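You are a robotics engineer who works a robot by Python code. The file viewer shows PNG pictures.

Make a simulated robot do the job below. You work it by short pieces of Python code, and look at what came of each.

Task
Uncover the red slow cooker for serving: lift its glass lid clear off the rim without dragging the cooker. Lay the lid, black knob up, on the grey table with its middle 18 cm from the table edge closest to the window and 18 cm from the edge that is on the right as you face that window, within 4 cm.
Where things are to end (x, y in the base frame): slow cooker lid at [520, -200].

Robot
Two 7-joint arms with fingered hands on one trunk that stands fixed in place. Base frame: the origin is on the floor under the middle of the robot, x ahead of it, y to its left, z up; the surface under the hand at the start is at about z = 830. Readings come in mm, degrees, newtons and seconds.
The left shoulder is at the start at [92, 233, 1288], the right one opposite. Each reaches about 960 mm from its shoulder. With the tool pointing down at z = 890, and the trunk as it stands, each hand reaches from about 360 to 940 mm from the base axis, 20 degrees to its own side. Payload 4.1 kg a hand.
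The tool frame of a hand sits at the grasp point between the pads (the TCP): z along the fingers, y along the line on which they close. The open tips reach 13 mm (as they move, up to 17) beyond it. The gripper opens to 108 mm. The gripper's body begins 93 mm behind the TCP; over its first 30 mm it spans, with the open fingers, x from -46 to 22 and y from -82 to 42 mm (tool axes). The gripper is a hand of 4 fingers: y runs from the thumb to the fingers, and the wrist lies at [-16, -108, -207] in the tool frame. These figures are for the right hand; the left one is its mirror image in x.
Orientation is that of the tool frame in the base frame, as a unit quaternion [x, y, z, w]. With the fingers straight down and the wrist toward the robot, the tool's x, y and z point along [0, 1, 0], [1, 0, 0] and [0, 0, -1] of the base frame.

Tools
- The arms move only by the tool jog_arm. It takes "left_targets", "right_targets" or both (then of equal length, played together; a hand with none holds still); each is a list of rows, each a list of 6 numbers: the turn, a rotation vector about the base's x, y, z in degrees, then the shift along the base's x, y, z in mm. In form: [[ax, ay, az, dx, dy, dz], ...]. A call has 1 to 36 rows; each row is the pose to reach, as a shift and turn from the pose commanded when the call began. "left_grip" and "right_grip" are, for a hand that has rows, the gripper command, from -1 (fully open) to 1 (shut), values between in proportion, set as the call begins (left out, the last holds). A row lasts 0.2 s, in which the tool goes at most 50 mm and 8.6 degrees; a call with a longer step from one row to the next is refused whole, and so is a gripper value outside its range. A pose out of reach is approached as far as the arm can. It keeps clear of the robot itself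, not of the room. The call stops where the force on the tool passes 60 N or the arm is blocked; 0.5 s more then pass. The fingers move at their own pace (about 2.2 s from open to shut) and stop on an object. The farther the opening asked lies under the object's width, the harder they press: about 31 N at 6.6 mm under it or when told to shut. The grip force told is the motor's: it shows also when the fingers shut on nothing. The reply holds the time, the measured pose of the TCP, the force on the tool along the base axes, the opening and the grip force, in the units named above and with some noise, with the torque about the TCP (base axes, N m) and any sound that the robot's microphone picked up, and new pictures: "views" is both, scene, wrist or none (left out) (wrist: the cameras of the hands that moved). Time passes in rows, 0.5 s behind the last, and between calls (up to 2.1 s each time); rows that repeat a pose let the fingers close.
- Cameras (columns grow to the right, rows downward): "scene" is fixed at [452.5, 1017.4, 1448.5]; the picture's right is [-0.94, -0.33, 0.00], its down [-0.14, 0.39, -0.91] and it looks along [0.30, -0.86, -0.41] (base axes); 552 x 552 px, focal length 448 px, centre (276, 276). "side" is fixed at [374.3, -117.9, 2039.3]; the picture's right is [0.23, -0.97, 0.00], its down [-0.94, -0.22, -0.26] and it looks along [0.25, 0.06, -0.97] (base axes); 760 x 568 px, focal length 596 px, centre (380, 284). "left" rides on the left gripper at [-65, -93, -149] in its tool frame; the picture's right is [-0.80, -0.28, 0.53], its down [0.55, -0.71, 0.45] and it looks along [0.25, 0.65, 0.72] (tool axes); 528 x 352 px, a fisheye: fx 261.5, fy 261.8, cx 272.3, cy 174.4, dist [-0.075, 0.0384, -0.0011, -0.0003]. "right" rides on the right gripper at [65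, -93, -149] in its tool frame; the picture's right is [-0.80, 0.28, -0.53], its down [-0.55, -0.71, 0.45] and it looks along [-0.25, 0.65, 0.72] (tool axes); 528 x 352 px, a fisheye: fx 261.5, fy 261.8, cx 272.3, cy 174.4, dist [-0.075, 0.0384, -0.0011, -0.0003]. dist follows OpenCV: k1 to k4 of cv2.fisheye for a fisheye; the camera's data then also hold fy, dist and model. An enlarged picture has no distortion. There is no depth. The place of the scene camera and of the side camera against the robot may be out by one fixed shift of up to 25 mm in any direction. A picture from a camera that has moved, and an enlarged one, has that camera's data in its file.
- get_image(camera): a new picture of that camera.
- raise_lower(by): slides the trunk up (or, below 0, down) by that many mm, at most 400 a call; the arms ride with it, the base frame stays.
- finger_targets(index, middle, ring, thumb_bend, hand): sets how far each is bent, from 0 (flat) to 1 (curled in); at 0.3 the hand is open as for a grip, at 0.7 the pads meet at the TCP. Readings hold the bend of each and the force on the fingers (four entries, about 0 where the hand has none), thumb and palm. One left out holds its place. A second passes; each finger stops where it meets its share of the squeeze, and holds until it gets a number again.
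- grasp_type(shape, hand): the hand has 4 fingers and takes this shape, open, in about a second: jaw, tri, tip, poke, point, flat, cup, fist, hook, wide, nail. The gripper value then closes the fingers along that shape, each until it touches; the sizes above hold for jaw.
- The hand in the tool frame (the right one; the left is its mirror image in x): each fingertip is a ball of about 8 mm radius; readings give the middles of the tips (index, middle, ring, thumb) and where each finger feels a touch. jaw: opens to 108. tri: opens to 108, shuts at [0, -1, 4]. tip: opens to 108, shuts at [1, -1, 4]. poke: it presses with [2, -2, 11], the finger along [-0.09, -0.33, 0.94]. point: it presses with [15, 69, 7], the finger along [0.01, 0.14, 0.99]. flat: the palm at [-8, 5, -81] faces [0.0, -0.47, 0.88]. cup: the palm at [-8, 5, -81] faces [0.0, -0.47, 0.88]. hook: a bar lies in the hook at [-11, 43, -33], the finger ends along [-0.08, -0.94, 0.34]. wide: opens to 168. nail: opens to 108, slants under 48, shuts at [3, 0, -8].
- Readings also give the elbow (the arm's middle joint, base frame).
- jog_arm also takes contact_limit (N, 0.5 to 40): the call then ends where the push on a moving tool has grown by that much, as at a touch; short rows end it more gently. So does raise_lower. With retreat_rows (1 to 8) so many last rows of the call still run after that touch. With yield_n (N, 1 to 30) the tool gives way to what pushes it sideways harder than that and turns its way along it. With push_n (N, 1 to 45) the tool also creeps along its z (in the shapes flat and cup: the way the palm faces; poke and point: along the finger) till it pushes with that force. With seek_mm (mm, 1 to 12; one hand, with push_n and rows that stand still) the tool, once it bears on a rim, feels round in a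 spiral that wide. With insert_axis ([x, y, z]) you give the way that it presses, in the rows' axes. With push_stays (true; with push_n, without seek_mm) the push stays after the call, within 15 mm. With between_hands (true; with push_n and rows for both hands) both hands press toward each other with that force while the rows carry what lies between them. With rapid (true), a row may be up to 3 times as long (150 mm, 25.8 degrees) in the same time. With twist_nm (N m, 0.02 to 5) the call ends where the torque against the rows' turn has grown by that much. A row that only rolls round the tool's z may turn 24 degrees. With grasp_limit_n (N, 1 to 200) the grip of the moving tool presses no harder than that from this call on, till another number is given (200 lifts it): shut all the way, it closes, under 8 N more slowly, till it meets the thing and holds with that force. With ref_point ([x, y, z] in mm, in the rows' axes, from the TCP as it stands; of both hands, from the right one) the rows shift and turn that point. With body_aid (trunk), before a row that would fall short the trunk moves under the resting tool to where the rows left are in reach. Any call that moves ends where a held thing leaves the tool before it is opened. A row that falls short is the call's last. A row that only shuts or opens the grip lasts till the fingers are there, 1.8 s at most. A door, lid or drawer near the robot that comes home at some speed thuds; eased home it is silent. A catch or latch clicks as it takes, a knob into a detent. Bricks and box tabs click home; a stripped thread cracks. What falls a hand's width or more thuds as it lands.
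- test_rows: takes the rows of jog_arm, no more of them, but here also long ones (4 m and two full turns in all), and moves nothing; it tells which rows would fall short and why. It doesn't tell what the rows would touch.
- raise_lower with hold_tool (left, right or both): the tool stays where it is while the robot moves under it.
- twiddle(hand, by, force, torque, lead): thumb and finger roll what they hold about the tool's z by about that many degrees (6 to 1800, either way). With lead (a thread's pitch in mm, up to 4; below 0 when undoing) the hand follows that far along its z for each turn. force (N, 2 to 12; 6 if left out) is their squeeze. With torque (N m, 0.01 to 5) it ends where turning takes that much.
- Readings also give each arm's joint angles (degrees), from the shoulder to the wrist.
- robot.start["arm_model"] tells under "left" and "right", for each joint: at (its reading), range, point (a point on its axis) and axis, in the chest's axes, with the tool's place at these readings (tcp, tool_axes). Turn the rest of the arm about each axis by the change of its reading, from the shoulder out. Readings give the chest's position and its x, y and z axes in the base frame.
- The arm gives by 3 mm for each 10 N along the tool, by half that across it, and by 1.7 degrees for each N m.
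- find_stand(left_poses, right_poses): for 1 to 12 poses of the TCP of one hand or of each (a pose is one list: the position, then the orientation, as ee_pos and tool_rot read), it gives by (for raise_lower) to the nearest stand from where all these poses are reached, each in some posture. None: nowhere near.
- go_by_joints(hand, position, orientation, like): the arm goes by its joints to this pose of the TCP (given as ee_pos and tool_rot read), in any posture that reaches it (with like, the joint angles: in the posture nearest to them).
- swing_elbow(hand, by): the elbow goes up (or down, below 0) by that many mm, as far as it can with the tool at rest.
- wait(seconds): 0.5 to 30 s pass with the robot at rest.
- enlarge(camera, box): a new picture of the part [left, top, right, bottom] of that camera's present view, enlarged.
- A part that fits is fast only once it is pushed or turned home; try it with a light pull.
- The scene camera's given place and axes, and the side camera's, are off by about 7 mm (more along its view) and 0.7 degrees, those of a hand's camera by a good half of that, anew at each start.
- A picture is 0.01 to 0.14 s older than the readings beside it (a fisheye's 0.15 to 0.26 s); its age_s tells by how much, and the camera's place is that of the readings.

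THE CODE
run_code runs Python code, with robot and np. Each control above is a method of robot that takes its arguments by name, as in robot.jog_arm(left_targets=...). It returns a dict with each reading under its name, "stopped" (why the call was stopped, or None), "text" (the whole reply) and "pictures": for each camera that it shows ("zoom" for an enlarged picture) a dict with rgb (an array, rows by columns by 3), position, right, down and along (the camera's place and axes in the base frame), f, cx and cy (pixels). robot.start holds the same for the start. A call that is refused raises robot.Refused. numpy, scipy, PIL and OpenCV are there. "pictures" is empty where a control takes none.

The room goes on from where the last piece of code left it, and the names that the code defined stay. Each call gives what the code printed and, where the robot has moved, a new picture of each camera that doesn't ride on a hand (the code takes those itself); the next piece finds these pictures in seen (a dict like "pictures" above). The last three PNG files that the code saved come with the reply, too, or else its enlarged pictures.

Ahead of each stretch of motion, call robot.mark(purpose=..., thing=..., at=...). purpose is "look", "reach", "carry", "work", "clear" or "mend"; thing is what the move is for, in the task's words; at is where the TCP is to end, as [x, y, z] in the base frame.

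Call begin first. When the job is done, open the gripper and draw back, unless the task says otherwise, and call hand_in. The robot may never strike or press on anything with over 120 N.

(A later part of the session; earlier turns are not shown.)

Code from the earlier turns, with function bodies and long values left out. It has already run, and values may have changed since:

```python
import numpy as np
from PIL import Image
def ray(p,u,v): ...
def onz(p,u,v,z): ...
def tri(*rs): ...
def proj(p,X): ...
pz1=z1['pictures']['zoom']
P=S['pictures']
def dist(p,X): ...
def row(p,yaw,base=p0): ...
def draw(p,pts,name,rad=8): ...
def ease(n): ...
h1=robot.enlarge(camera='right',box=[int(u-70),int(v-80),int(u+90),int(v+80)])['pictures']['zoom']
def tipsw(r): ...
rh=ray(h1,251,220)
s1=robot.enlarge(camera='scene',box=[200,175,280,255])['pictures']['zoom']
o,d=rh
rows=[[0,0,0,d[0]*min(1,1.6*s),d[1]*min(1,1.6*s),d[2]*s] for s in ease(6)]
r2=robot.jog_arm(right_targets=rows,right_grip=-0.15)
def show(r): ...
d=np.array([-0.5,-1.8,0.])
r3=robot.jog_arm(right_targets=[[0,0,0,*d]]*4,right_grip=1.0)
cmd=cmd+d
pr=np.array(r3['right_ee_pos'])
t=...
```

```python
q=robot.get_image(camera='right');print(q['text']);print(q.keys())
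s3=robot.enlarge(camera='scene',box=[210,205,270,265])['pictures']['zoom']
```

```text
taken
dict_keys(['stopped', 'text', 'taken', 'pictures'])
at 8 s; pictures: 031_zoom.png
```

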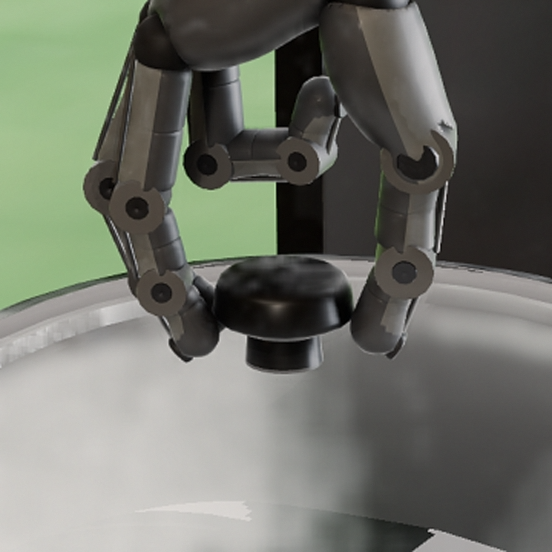

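```python
w=robot.wait(seconds=0.5);show(w)
ff=w['right_finger forces']
if ff[4]>10 and ff[0]>3 and ff[1]>3:
    robot.mark(purpose='carry',thing='slow cooker lid',at=[905,-81,1098])
    zs_=[2,6,12,21,33,46,57,63,65]
    r4=robot.jog_arm(right_targets=[[0,0,0,0,0,z] for z in zs_])
    cmd=cmd+[0,0,65];show(r4)
    s4=robot.enlarge(camera='scene',box=[170,180,310,320])['pictures']['zoom']
    g4=robot.get_image(camera='right')['pictures']['right'];Image.fromarray(g4['rgb']).save('a.png');Image.fromarray(s4['rgb']).save('b.png')
```

```text
stopped None
right_ee_pos [904.8, -80.2, 1031.7]
right_tool_rot [0.643, 0.765, -0.002, -0.002]
right_contact_force [0.3, -0.5, 0.7]
right_mean force [-0.16, 0.63, 0.13]
right_wrist_torque [0.05, 0.05, 0.04]
right_opening 31.8
right_grip_force 31.2
right_shape tri
right_bend [0.59, 0.61, 0.98, 0.56]
right_finger forces [20.6, 11.3, 0.0, 0.0, 26.0, 0.0]
right_fingertips [[10.6, 22.4, 4.4], [-10.2, 20.7, 3.1], [-27.0, -6.6, -63.6], [-0.3, -23.7, 1.8]]
right_touch [[10.7, 22.3, 2.1], [-8.8, 22.4, -2.9], None, [-0.4, -18.9, -2.3]]
right_elbow [470.0, -223.3, 1221.8]
  | time_s: 8.9
stopped None
right_ee_pos [902.9, -82.8, 1096.6]
right_tool_rot [0.643, 0.765, -0.002, -0.001]
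right_contact_force [0.3, 0.1, -4.4]
right_wrist_torque [0.0, 0.0, 0.0]
right_opening 27.1
right_grip_force 31.0
right_shape tri
right_bend [0.59, 0.61, 1.0, 0.56]
right_finger forces [20.8, 15.2, 0.0, 0.0, 27.2, 0.0]
right_fingertips [[11.0, 22.5, 4.3], [-8.6, 19.8, 3.0], [-27.5, -3.8, -71.3], [-1.4, -24.7, 1.7]]
right_touch [[8.4, 22.6, 1.7], [-9.3, 20.1, 0.8], None, [0.6, -20.9, -0.9]]
right_elbow [474.3, -230.7, 1256.5]
right joints allow a turn about the tool's z of [30.0, -20.0]
  | time_s: 11.2
  | right joints allow a turn about the tool's z of: [30.0, -20.0]
at 11 s; pictures: scene, side, a.png, b.png
```

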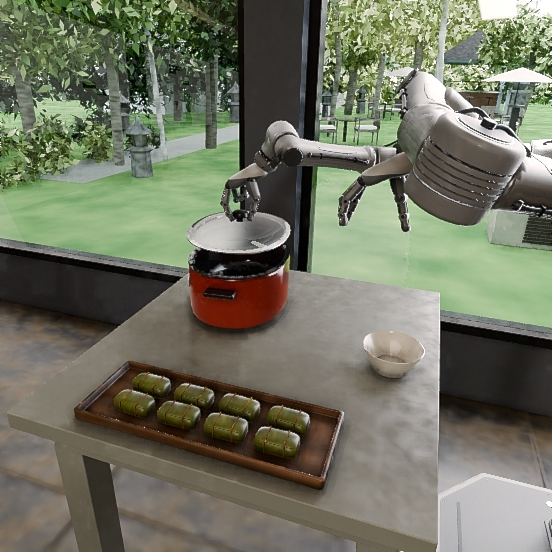

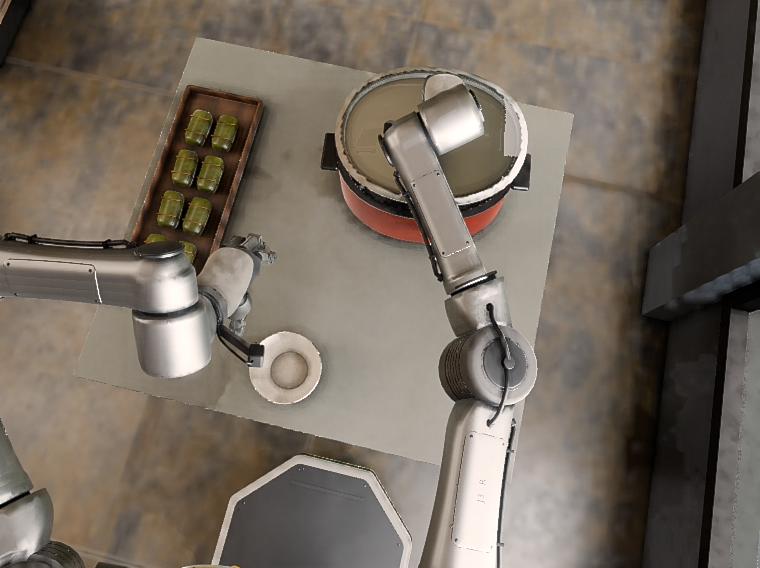

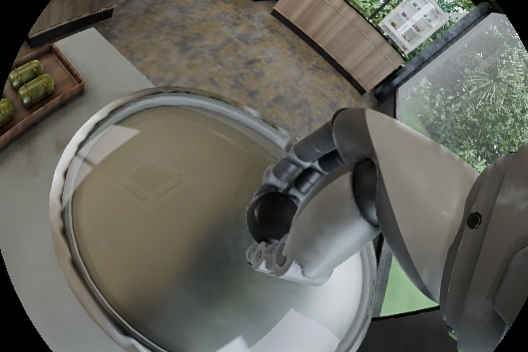

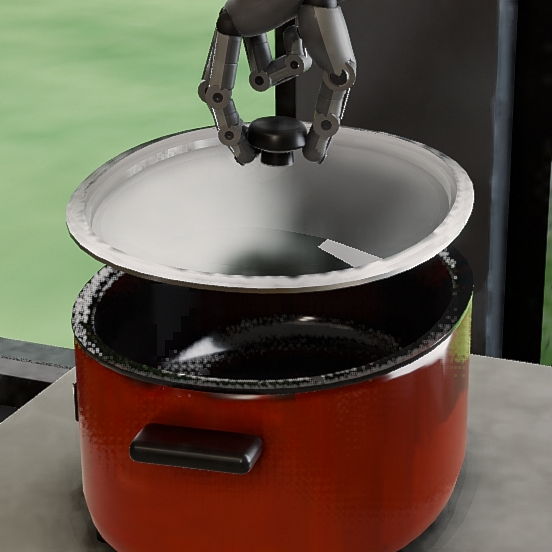

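```python
A=np.array(r4['right_ee_pos']);D=np.array([521,-198,897.])
B=np.array([640,-160,1115.]);C=np.array([521,-198,1120.])
tt=np.linspace(0,1,400)[:,None]
cur=(1-tt)**3*A+3*(1-tt)**2*tt*B+3*(1-tt)*tt**2*C+tt**3*D
L=np.r_[0,np.cumsum(np.linalg.norm(np.diff(cur,axis=0),axis=1))]
pts=[np.array([np.interp(s*L[-1],L,cur[:,i]) for i in range(3)]) for s in ease(22)]
rows=[[0,0,-10*s,*(p-A)] for s,p in zip(ease(22),pts)]
for p in pts:print(p.round(0),'lid bottom over rim',round(p[2]-50-1000),'gap x',round(765-(p[0]+140)))
t=robot.test_rows(right_targets=rows);print(t['text'])
ok=all((p[2]-1050>25) or (765-(p[0]+140)>15) for p in pts) and 'every row' in t['text']
print(ok)
if ok:
    robot.mark(purpose='carry',thing='slow cooker lid',at=[520,-200,872])
    r5=robot.jog_arm(right_targets=rows);show(r5)
    s5=robot.enlarge(camera='scene',box=[270,210,450,390])['pictures']['zoom']
    g5=robot.get_image(camera='right')['pictures']['right'];Image.fromarray(g5['rgb']).save('a.png');Image.fromarray(s5['rgb']).save('b.png')
```

```text
[ 900.  -84. 1097.] lid bottom over rim 47 gap x -275
[ 893.  -86. 1097.] lid bottom over rim 47 gap x -268
[ 880.  -90. 1098.] lid bottom over rim 48 gap x -255
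[ 862.  -95. 1099.] lid bottom over rim 49 gap x -237
[ 840. -101. 1101.] lid bottom over rim 51 gap x -215
[ 815. -109. 1102.] lid bottom over rim 52 gap x -190
[ 786. -117. 1104.] lid bottom over rim 54 gap x -161
[ 753. -127. 1104.] lid bottom over rim 54 gap x -128
[ 719. -137. 1104.] lid bottom over rim 54 gap x -94
[ 684. -148. 1102.] lid bottom over rim 52 gap x -59
[ 648. -159. 1097.] lid bottom over rim 47 gap x -23
[ 613. -170. 1087.] lid bottom over rim 37 gap x 12
[ 581. -179. 1070.] lid bottom over rim 20 gap x 44
[ 556. -187. 1046.] lid bottom over rim -4 gap x 69
[ 540. -192. 1017.] lid bottom over rim -33 gap x 85
[ 530. -195.  988.] lid bottom over rim -62 gap x 95
[ 525. -197.  962.] lid bottom over rim -88 gap x 100
[ 523. -197.  939.] lid bottom over rim -111 gap x 102
[ 522. -198.  921.] lid bottom over rim -129 gap x 103
[ 521. -198.  908.] lid bottom over rim -142 gap x 104
[ 521. -198.  900.] lid bottom over rim -150 gap x 104
[ 521. -198.  897.] lid bottom over rim -153 gap x 104
every row is in reach
right fingertips at the last pose, as now bent (base frame): [[544.0, -185.0, 895.0], [542.0, -205.0, 896.0], [518.0, -223.0, 970.0], [498.0, -197.0, 897.0]]
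True
stopped None
right_ee_pos [523.5, -196.6, 899.6]
right_tool_rot [0.708, 0.706, 0.0, -0.002]
right_contact_force [0.1, -0.4, -5.0]
right_wrist_torque [-0.01, 0.04, 0.02]
right_opening 26.8
right_grip_force 30.9
right_shape tri
right_bend [0.6, 0.62, 1.0, 0.56]
right_finger forces [31.2, 25.5, 0.0, 0.1, 26.8, 0.1]
right_fingertips [[9.9, 22.3, 4.3], [-8.6, 19.8, 3.0], [-27.5, -3.8, -71.3], [-0.8, -23.1, 1.7]]
right_touch [[9.9, 22.5, 2.6], [-10.0, 20.1, 1.3], None, [-0.5, -19.5, -2.0]]
right_elbow [254.7, -508.5, 1060.2]
right joints allow a turn about the tool's z of [40.0, -270.0]
  | time_s: 16.9
  | right joints allow a turn about the tool's z of: [40.0, -270.0]
at 17 s; pictures: scene, side, a.png, b.png
```

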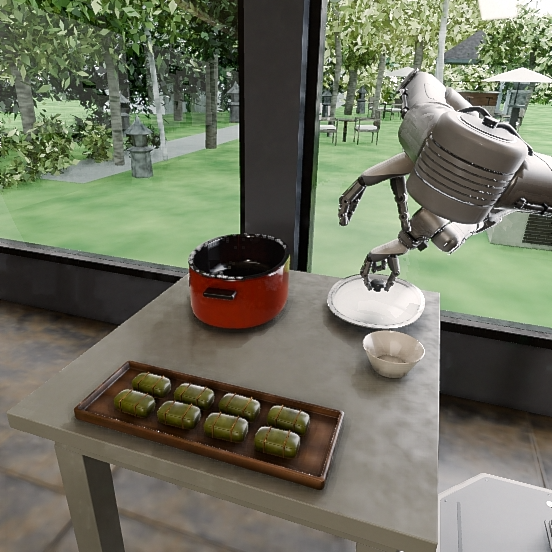

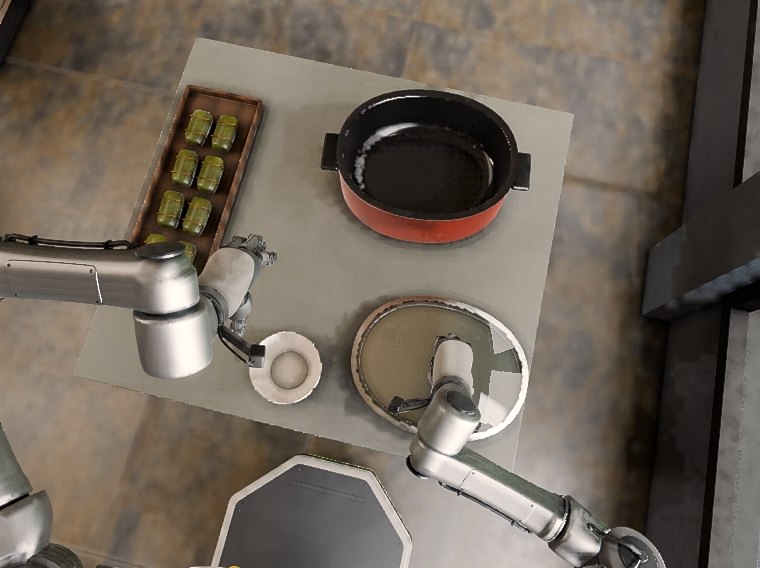

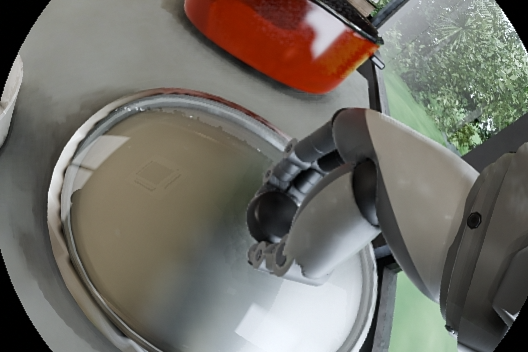

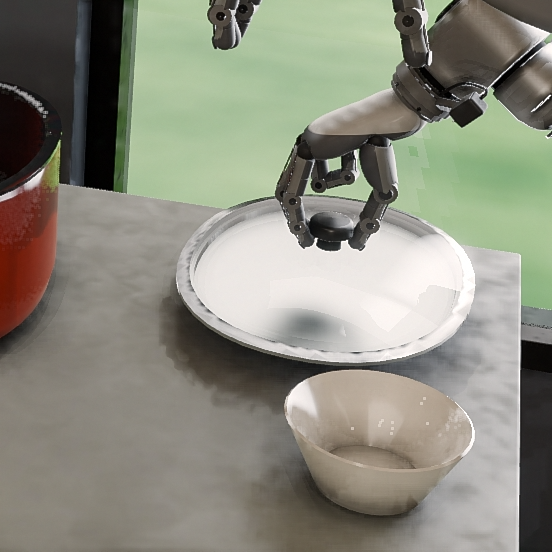

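```python
rows=[[0,0,0,-2*min(1,i/3),-1*min(1,i/3),-z] for i,z in enumerate([4,8,12,15,18,21,24,27,30,33,36,39,42,45],1)]
robot.mark(purpose='carry',thing='slow cooker lid',at=[520,-200,870])
r6=robot.jog_arm(right_targets=rows,contact_limit=5);show(r6)
s6=robot.enlarge(camera='scene',box=[315,240,435,360])['pictures']['zoom']
d6=robot.enlarge(camera='side',box=[330,280,570,490])['pictures']['zoom']
```

```text
stopped stopped in row 9 (right hand): the force on the tool changed by as much as was asked; the commanded pose now lies on the row's line, as far along as the tool got
right_ee_pos [519.4, -197.1, 875.3]
right_tool_rot [0.708, 0.706, 0.002, -0.003]
right_contact_force [-0.4, 1.2, -2.5]
right_wrist_torque [0.07, -0.03, 0.04]
right_opening 26.7
right_grip_force 31.0
right_shape tri
right_bend [0.6, 0.62, 1.0, 0.56]
right_finger forces [32.4, 27.6, 0.1, 0.1, 27.6, 0.0]
right_fingertips [[9.9, 22.3, 4.3], [-8.6, 19.8, 3.0], [-27.5, -3.8, -71.3], [-0.8, -23.1, 1.7]]
right_touch [[11.1, 22.7, 3.2], [-8.8, 19.7, 3.0], None, [0.6, -19.7, -2.8]]
right_elbow [244.7, -505.6, 1051.1]
right joints allow a turn about the tool's z of [40.0, -270.0]
  | time_s: 19.1
  | right joints allow a turn about the tool's z of: [40.0, -270.0]
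  | stopped in row 9 (right hand): the force on the tool changed by as much as was asked; the commanded pose now lies on the row's line, as far along as the tool got
at 19 s; pictures: scene, side, 043_zoom.png, 044_zoom.png
```

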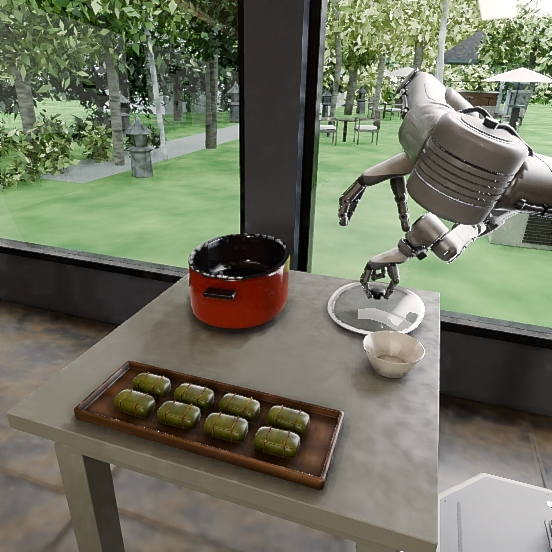

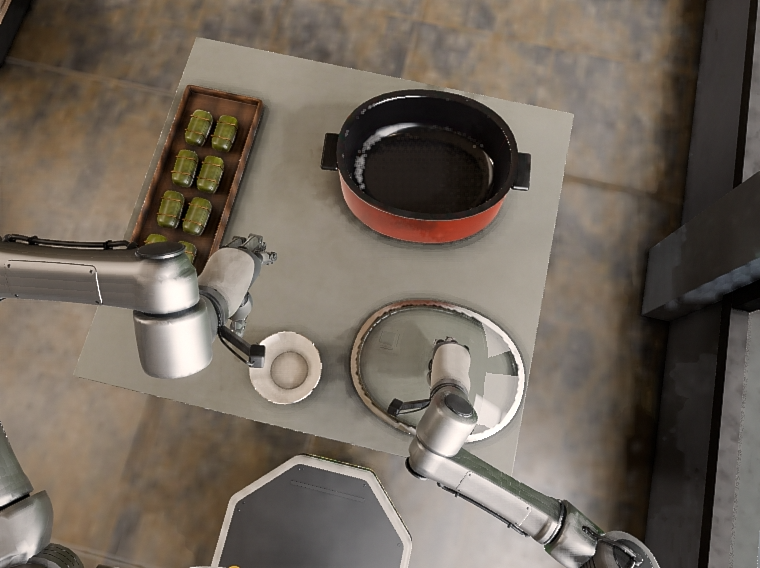

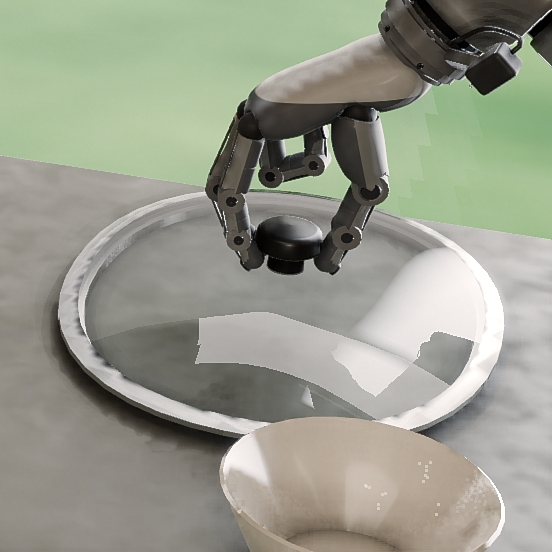

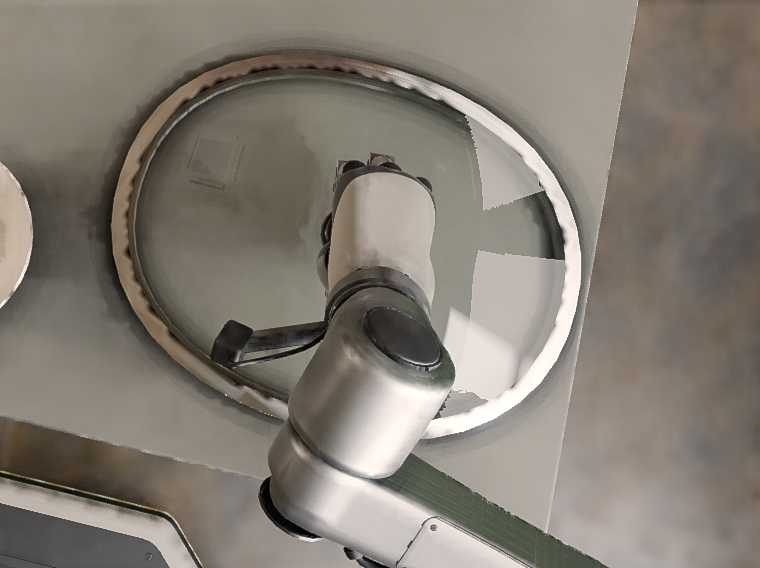

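```python
robot.mark(purpose='clear',thing='slow cooker lid',at=[540,-250,1035])
r7=robot.jog_arm(right_targets=[[0,0,0,0,0,-0.7]]*3,right_grip=-0.3);show(r7)
if r7['right_opening']>52 and max(r7['right_finger forces'])<1:
    rows=[[0,0,0,20*s**3,-53*s**3,160*s] for s in ease(9)]
    r8=robot.jog_arm(right_targets=rows,right_grip=-1.0);show(r8)
s8=robot.enlarge(camera='scene',box=[315,240,435,360])['pictures']['zoom']
d8=robot.enlarge(camera='side',box=[330,280,570,490])['pictures']['zoom']
g8=robot.get_image(camera='right')['pictures']['right']
Image.fromarray(g8['rgb']).save('a.png');Image.fromarray(s8['rgb']).save('b.png');Image.fromarray(d8['rgb']).save('c.png')
```

```text
stopped None
right_ee_pos [518.8, -197.7, 873.8]
right_tool_rot [0.708, 0.707, 0.001, -0.002]
right_contact_force [0.2, -0.4, -0.1]
right_mean force [0.06, 0.18, 0.28]
right_wrist_torque [0.0, 0.01, -0.02]
right_opening 71.3
right_grip_force 0.1
right_shape tri
right_bend [0.44, 0.44, 0.95, 0.43]
right_finger forces [0.0, 0.0, 0.1, 0.0, 0.0, 0.0]
right_fingertips [[9.1, 42.4, 3.8], [-9.5, 43.8, 3.9], [-27.1, -7.3, -60.3], [-5.5, -43.1, 2.6]]
right_elbow [245.8, -508.7, 1053.0]
right joints allow a turn about the tool's z of [40.0, -270.0]
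  | time_s: 21.1
  | right joints allow a turn about the tool's z of: [40.0, -270.0]
stopped None
right_ee_pos [539.6, -249.1, 1036.8]
right_tool_rot [0.708, 0.707, 0.002, -0.003]
right_contact_force [-0.5, -0.5, -0.3]
right_wrist_torque [0.0, 0.02, -0.03]
right_opening 105.0
right_grip_force 0.0
right_shape tri
right_bend [0.3, 0.3, 0.95, 0.31]
right_finger forces [0.0, 0.1, 0.1, 0.1, 0.0, 0.0]
right_fingertips [[10.2, 61.3, 3.8], [-9.4, 62.2, 4.2], [-27.1, -7.3, -60.3], [-7.7, -61.0, 2.2]]
right_elbow [266.2, -551.0, 1155.5]
right joints allow a turn about the tool's z of [80.0, -250.0]
  | time_s: 23.4
  | right joints allow a turn about the tool's z of: [80.0, -250.0]
at 23 s; pictures: scene, side, a.png, b.png, c.png
```

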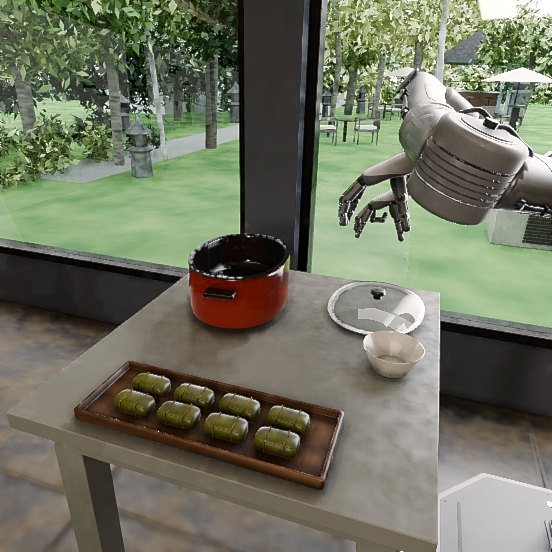

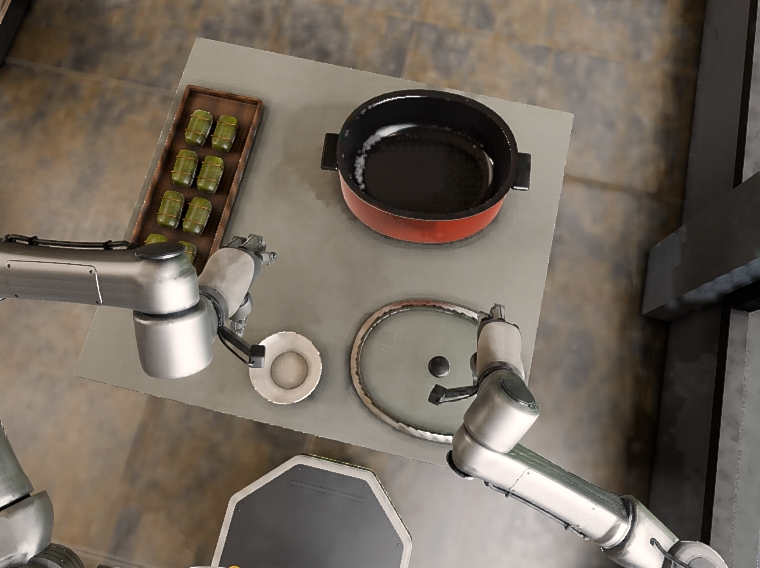

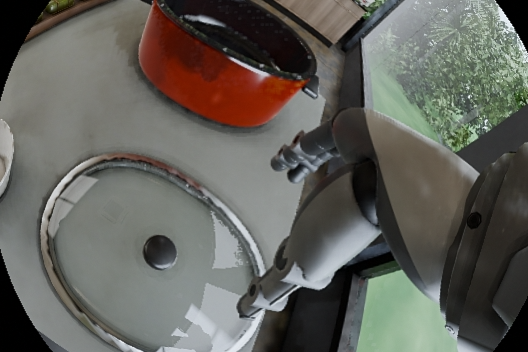

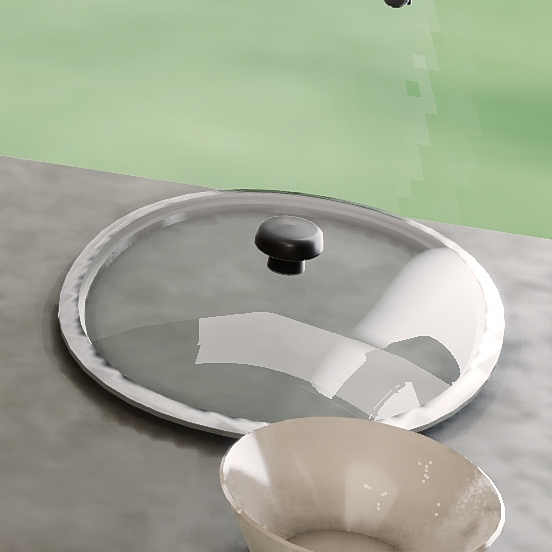

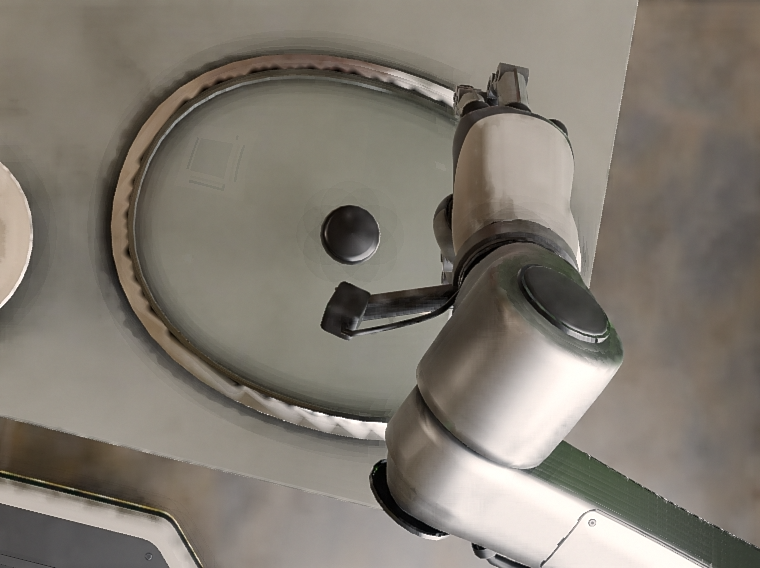

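```python
print('hand cam',onz(g8,160,252,879))
k=onz(d8,350,234,879-13)
def dl(a,b,p):
    a,b,p=a[:2],b[:2],p[:2];u=(b-a)/np.linalg.norm(b-a);return abs(u[0]*(p-a)[1]-u[1]*(p-a)[0])
c=[onz(P['side'],*uv,817) for uv in [(573,113),(512,480),(75,376)]]
print('from window edge',dl(c[0],c[1],k),'from right-hand edge',dl(c[1],c[2],k))
e=robot.enlarge(camera='side',box=[310,70,550,260])['pictures']['zoom']
Image.fromarray(((e['rgb'].astype(int)+pz1['rgb'])//2).astype('uint8')).save('a.png')
```

```text
hand cam [ 521.55846954 -193.76279037  879.        ]
from window edge 186.7852302177206 from right-hand edge 177.91853635109274
at 23 s; pictures: a.png
```

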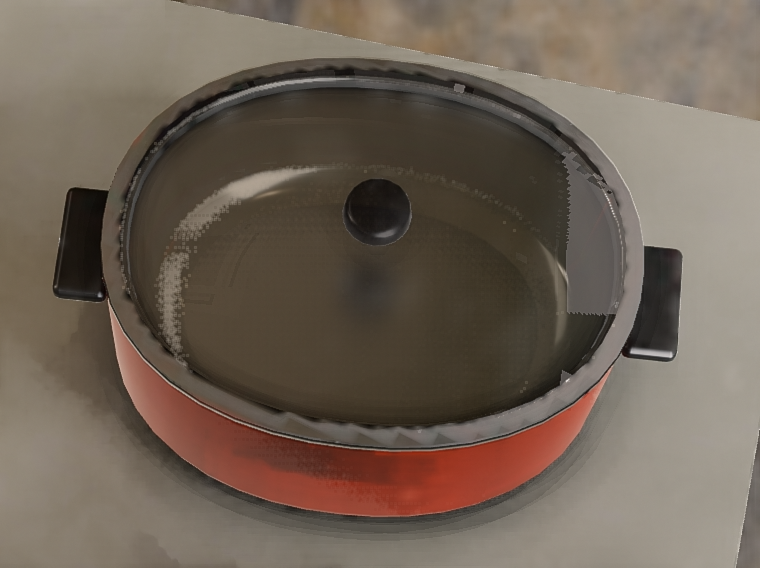

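Request:
hand_in()

```text
Handed in.
```

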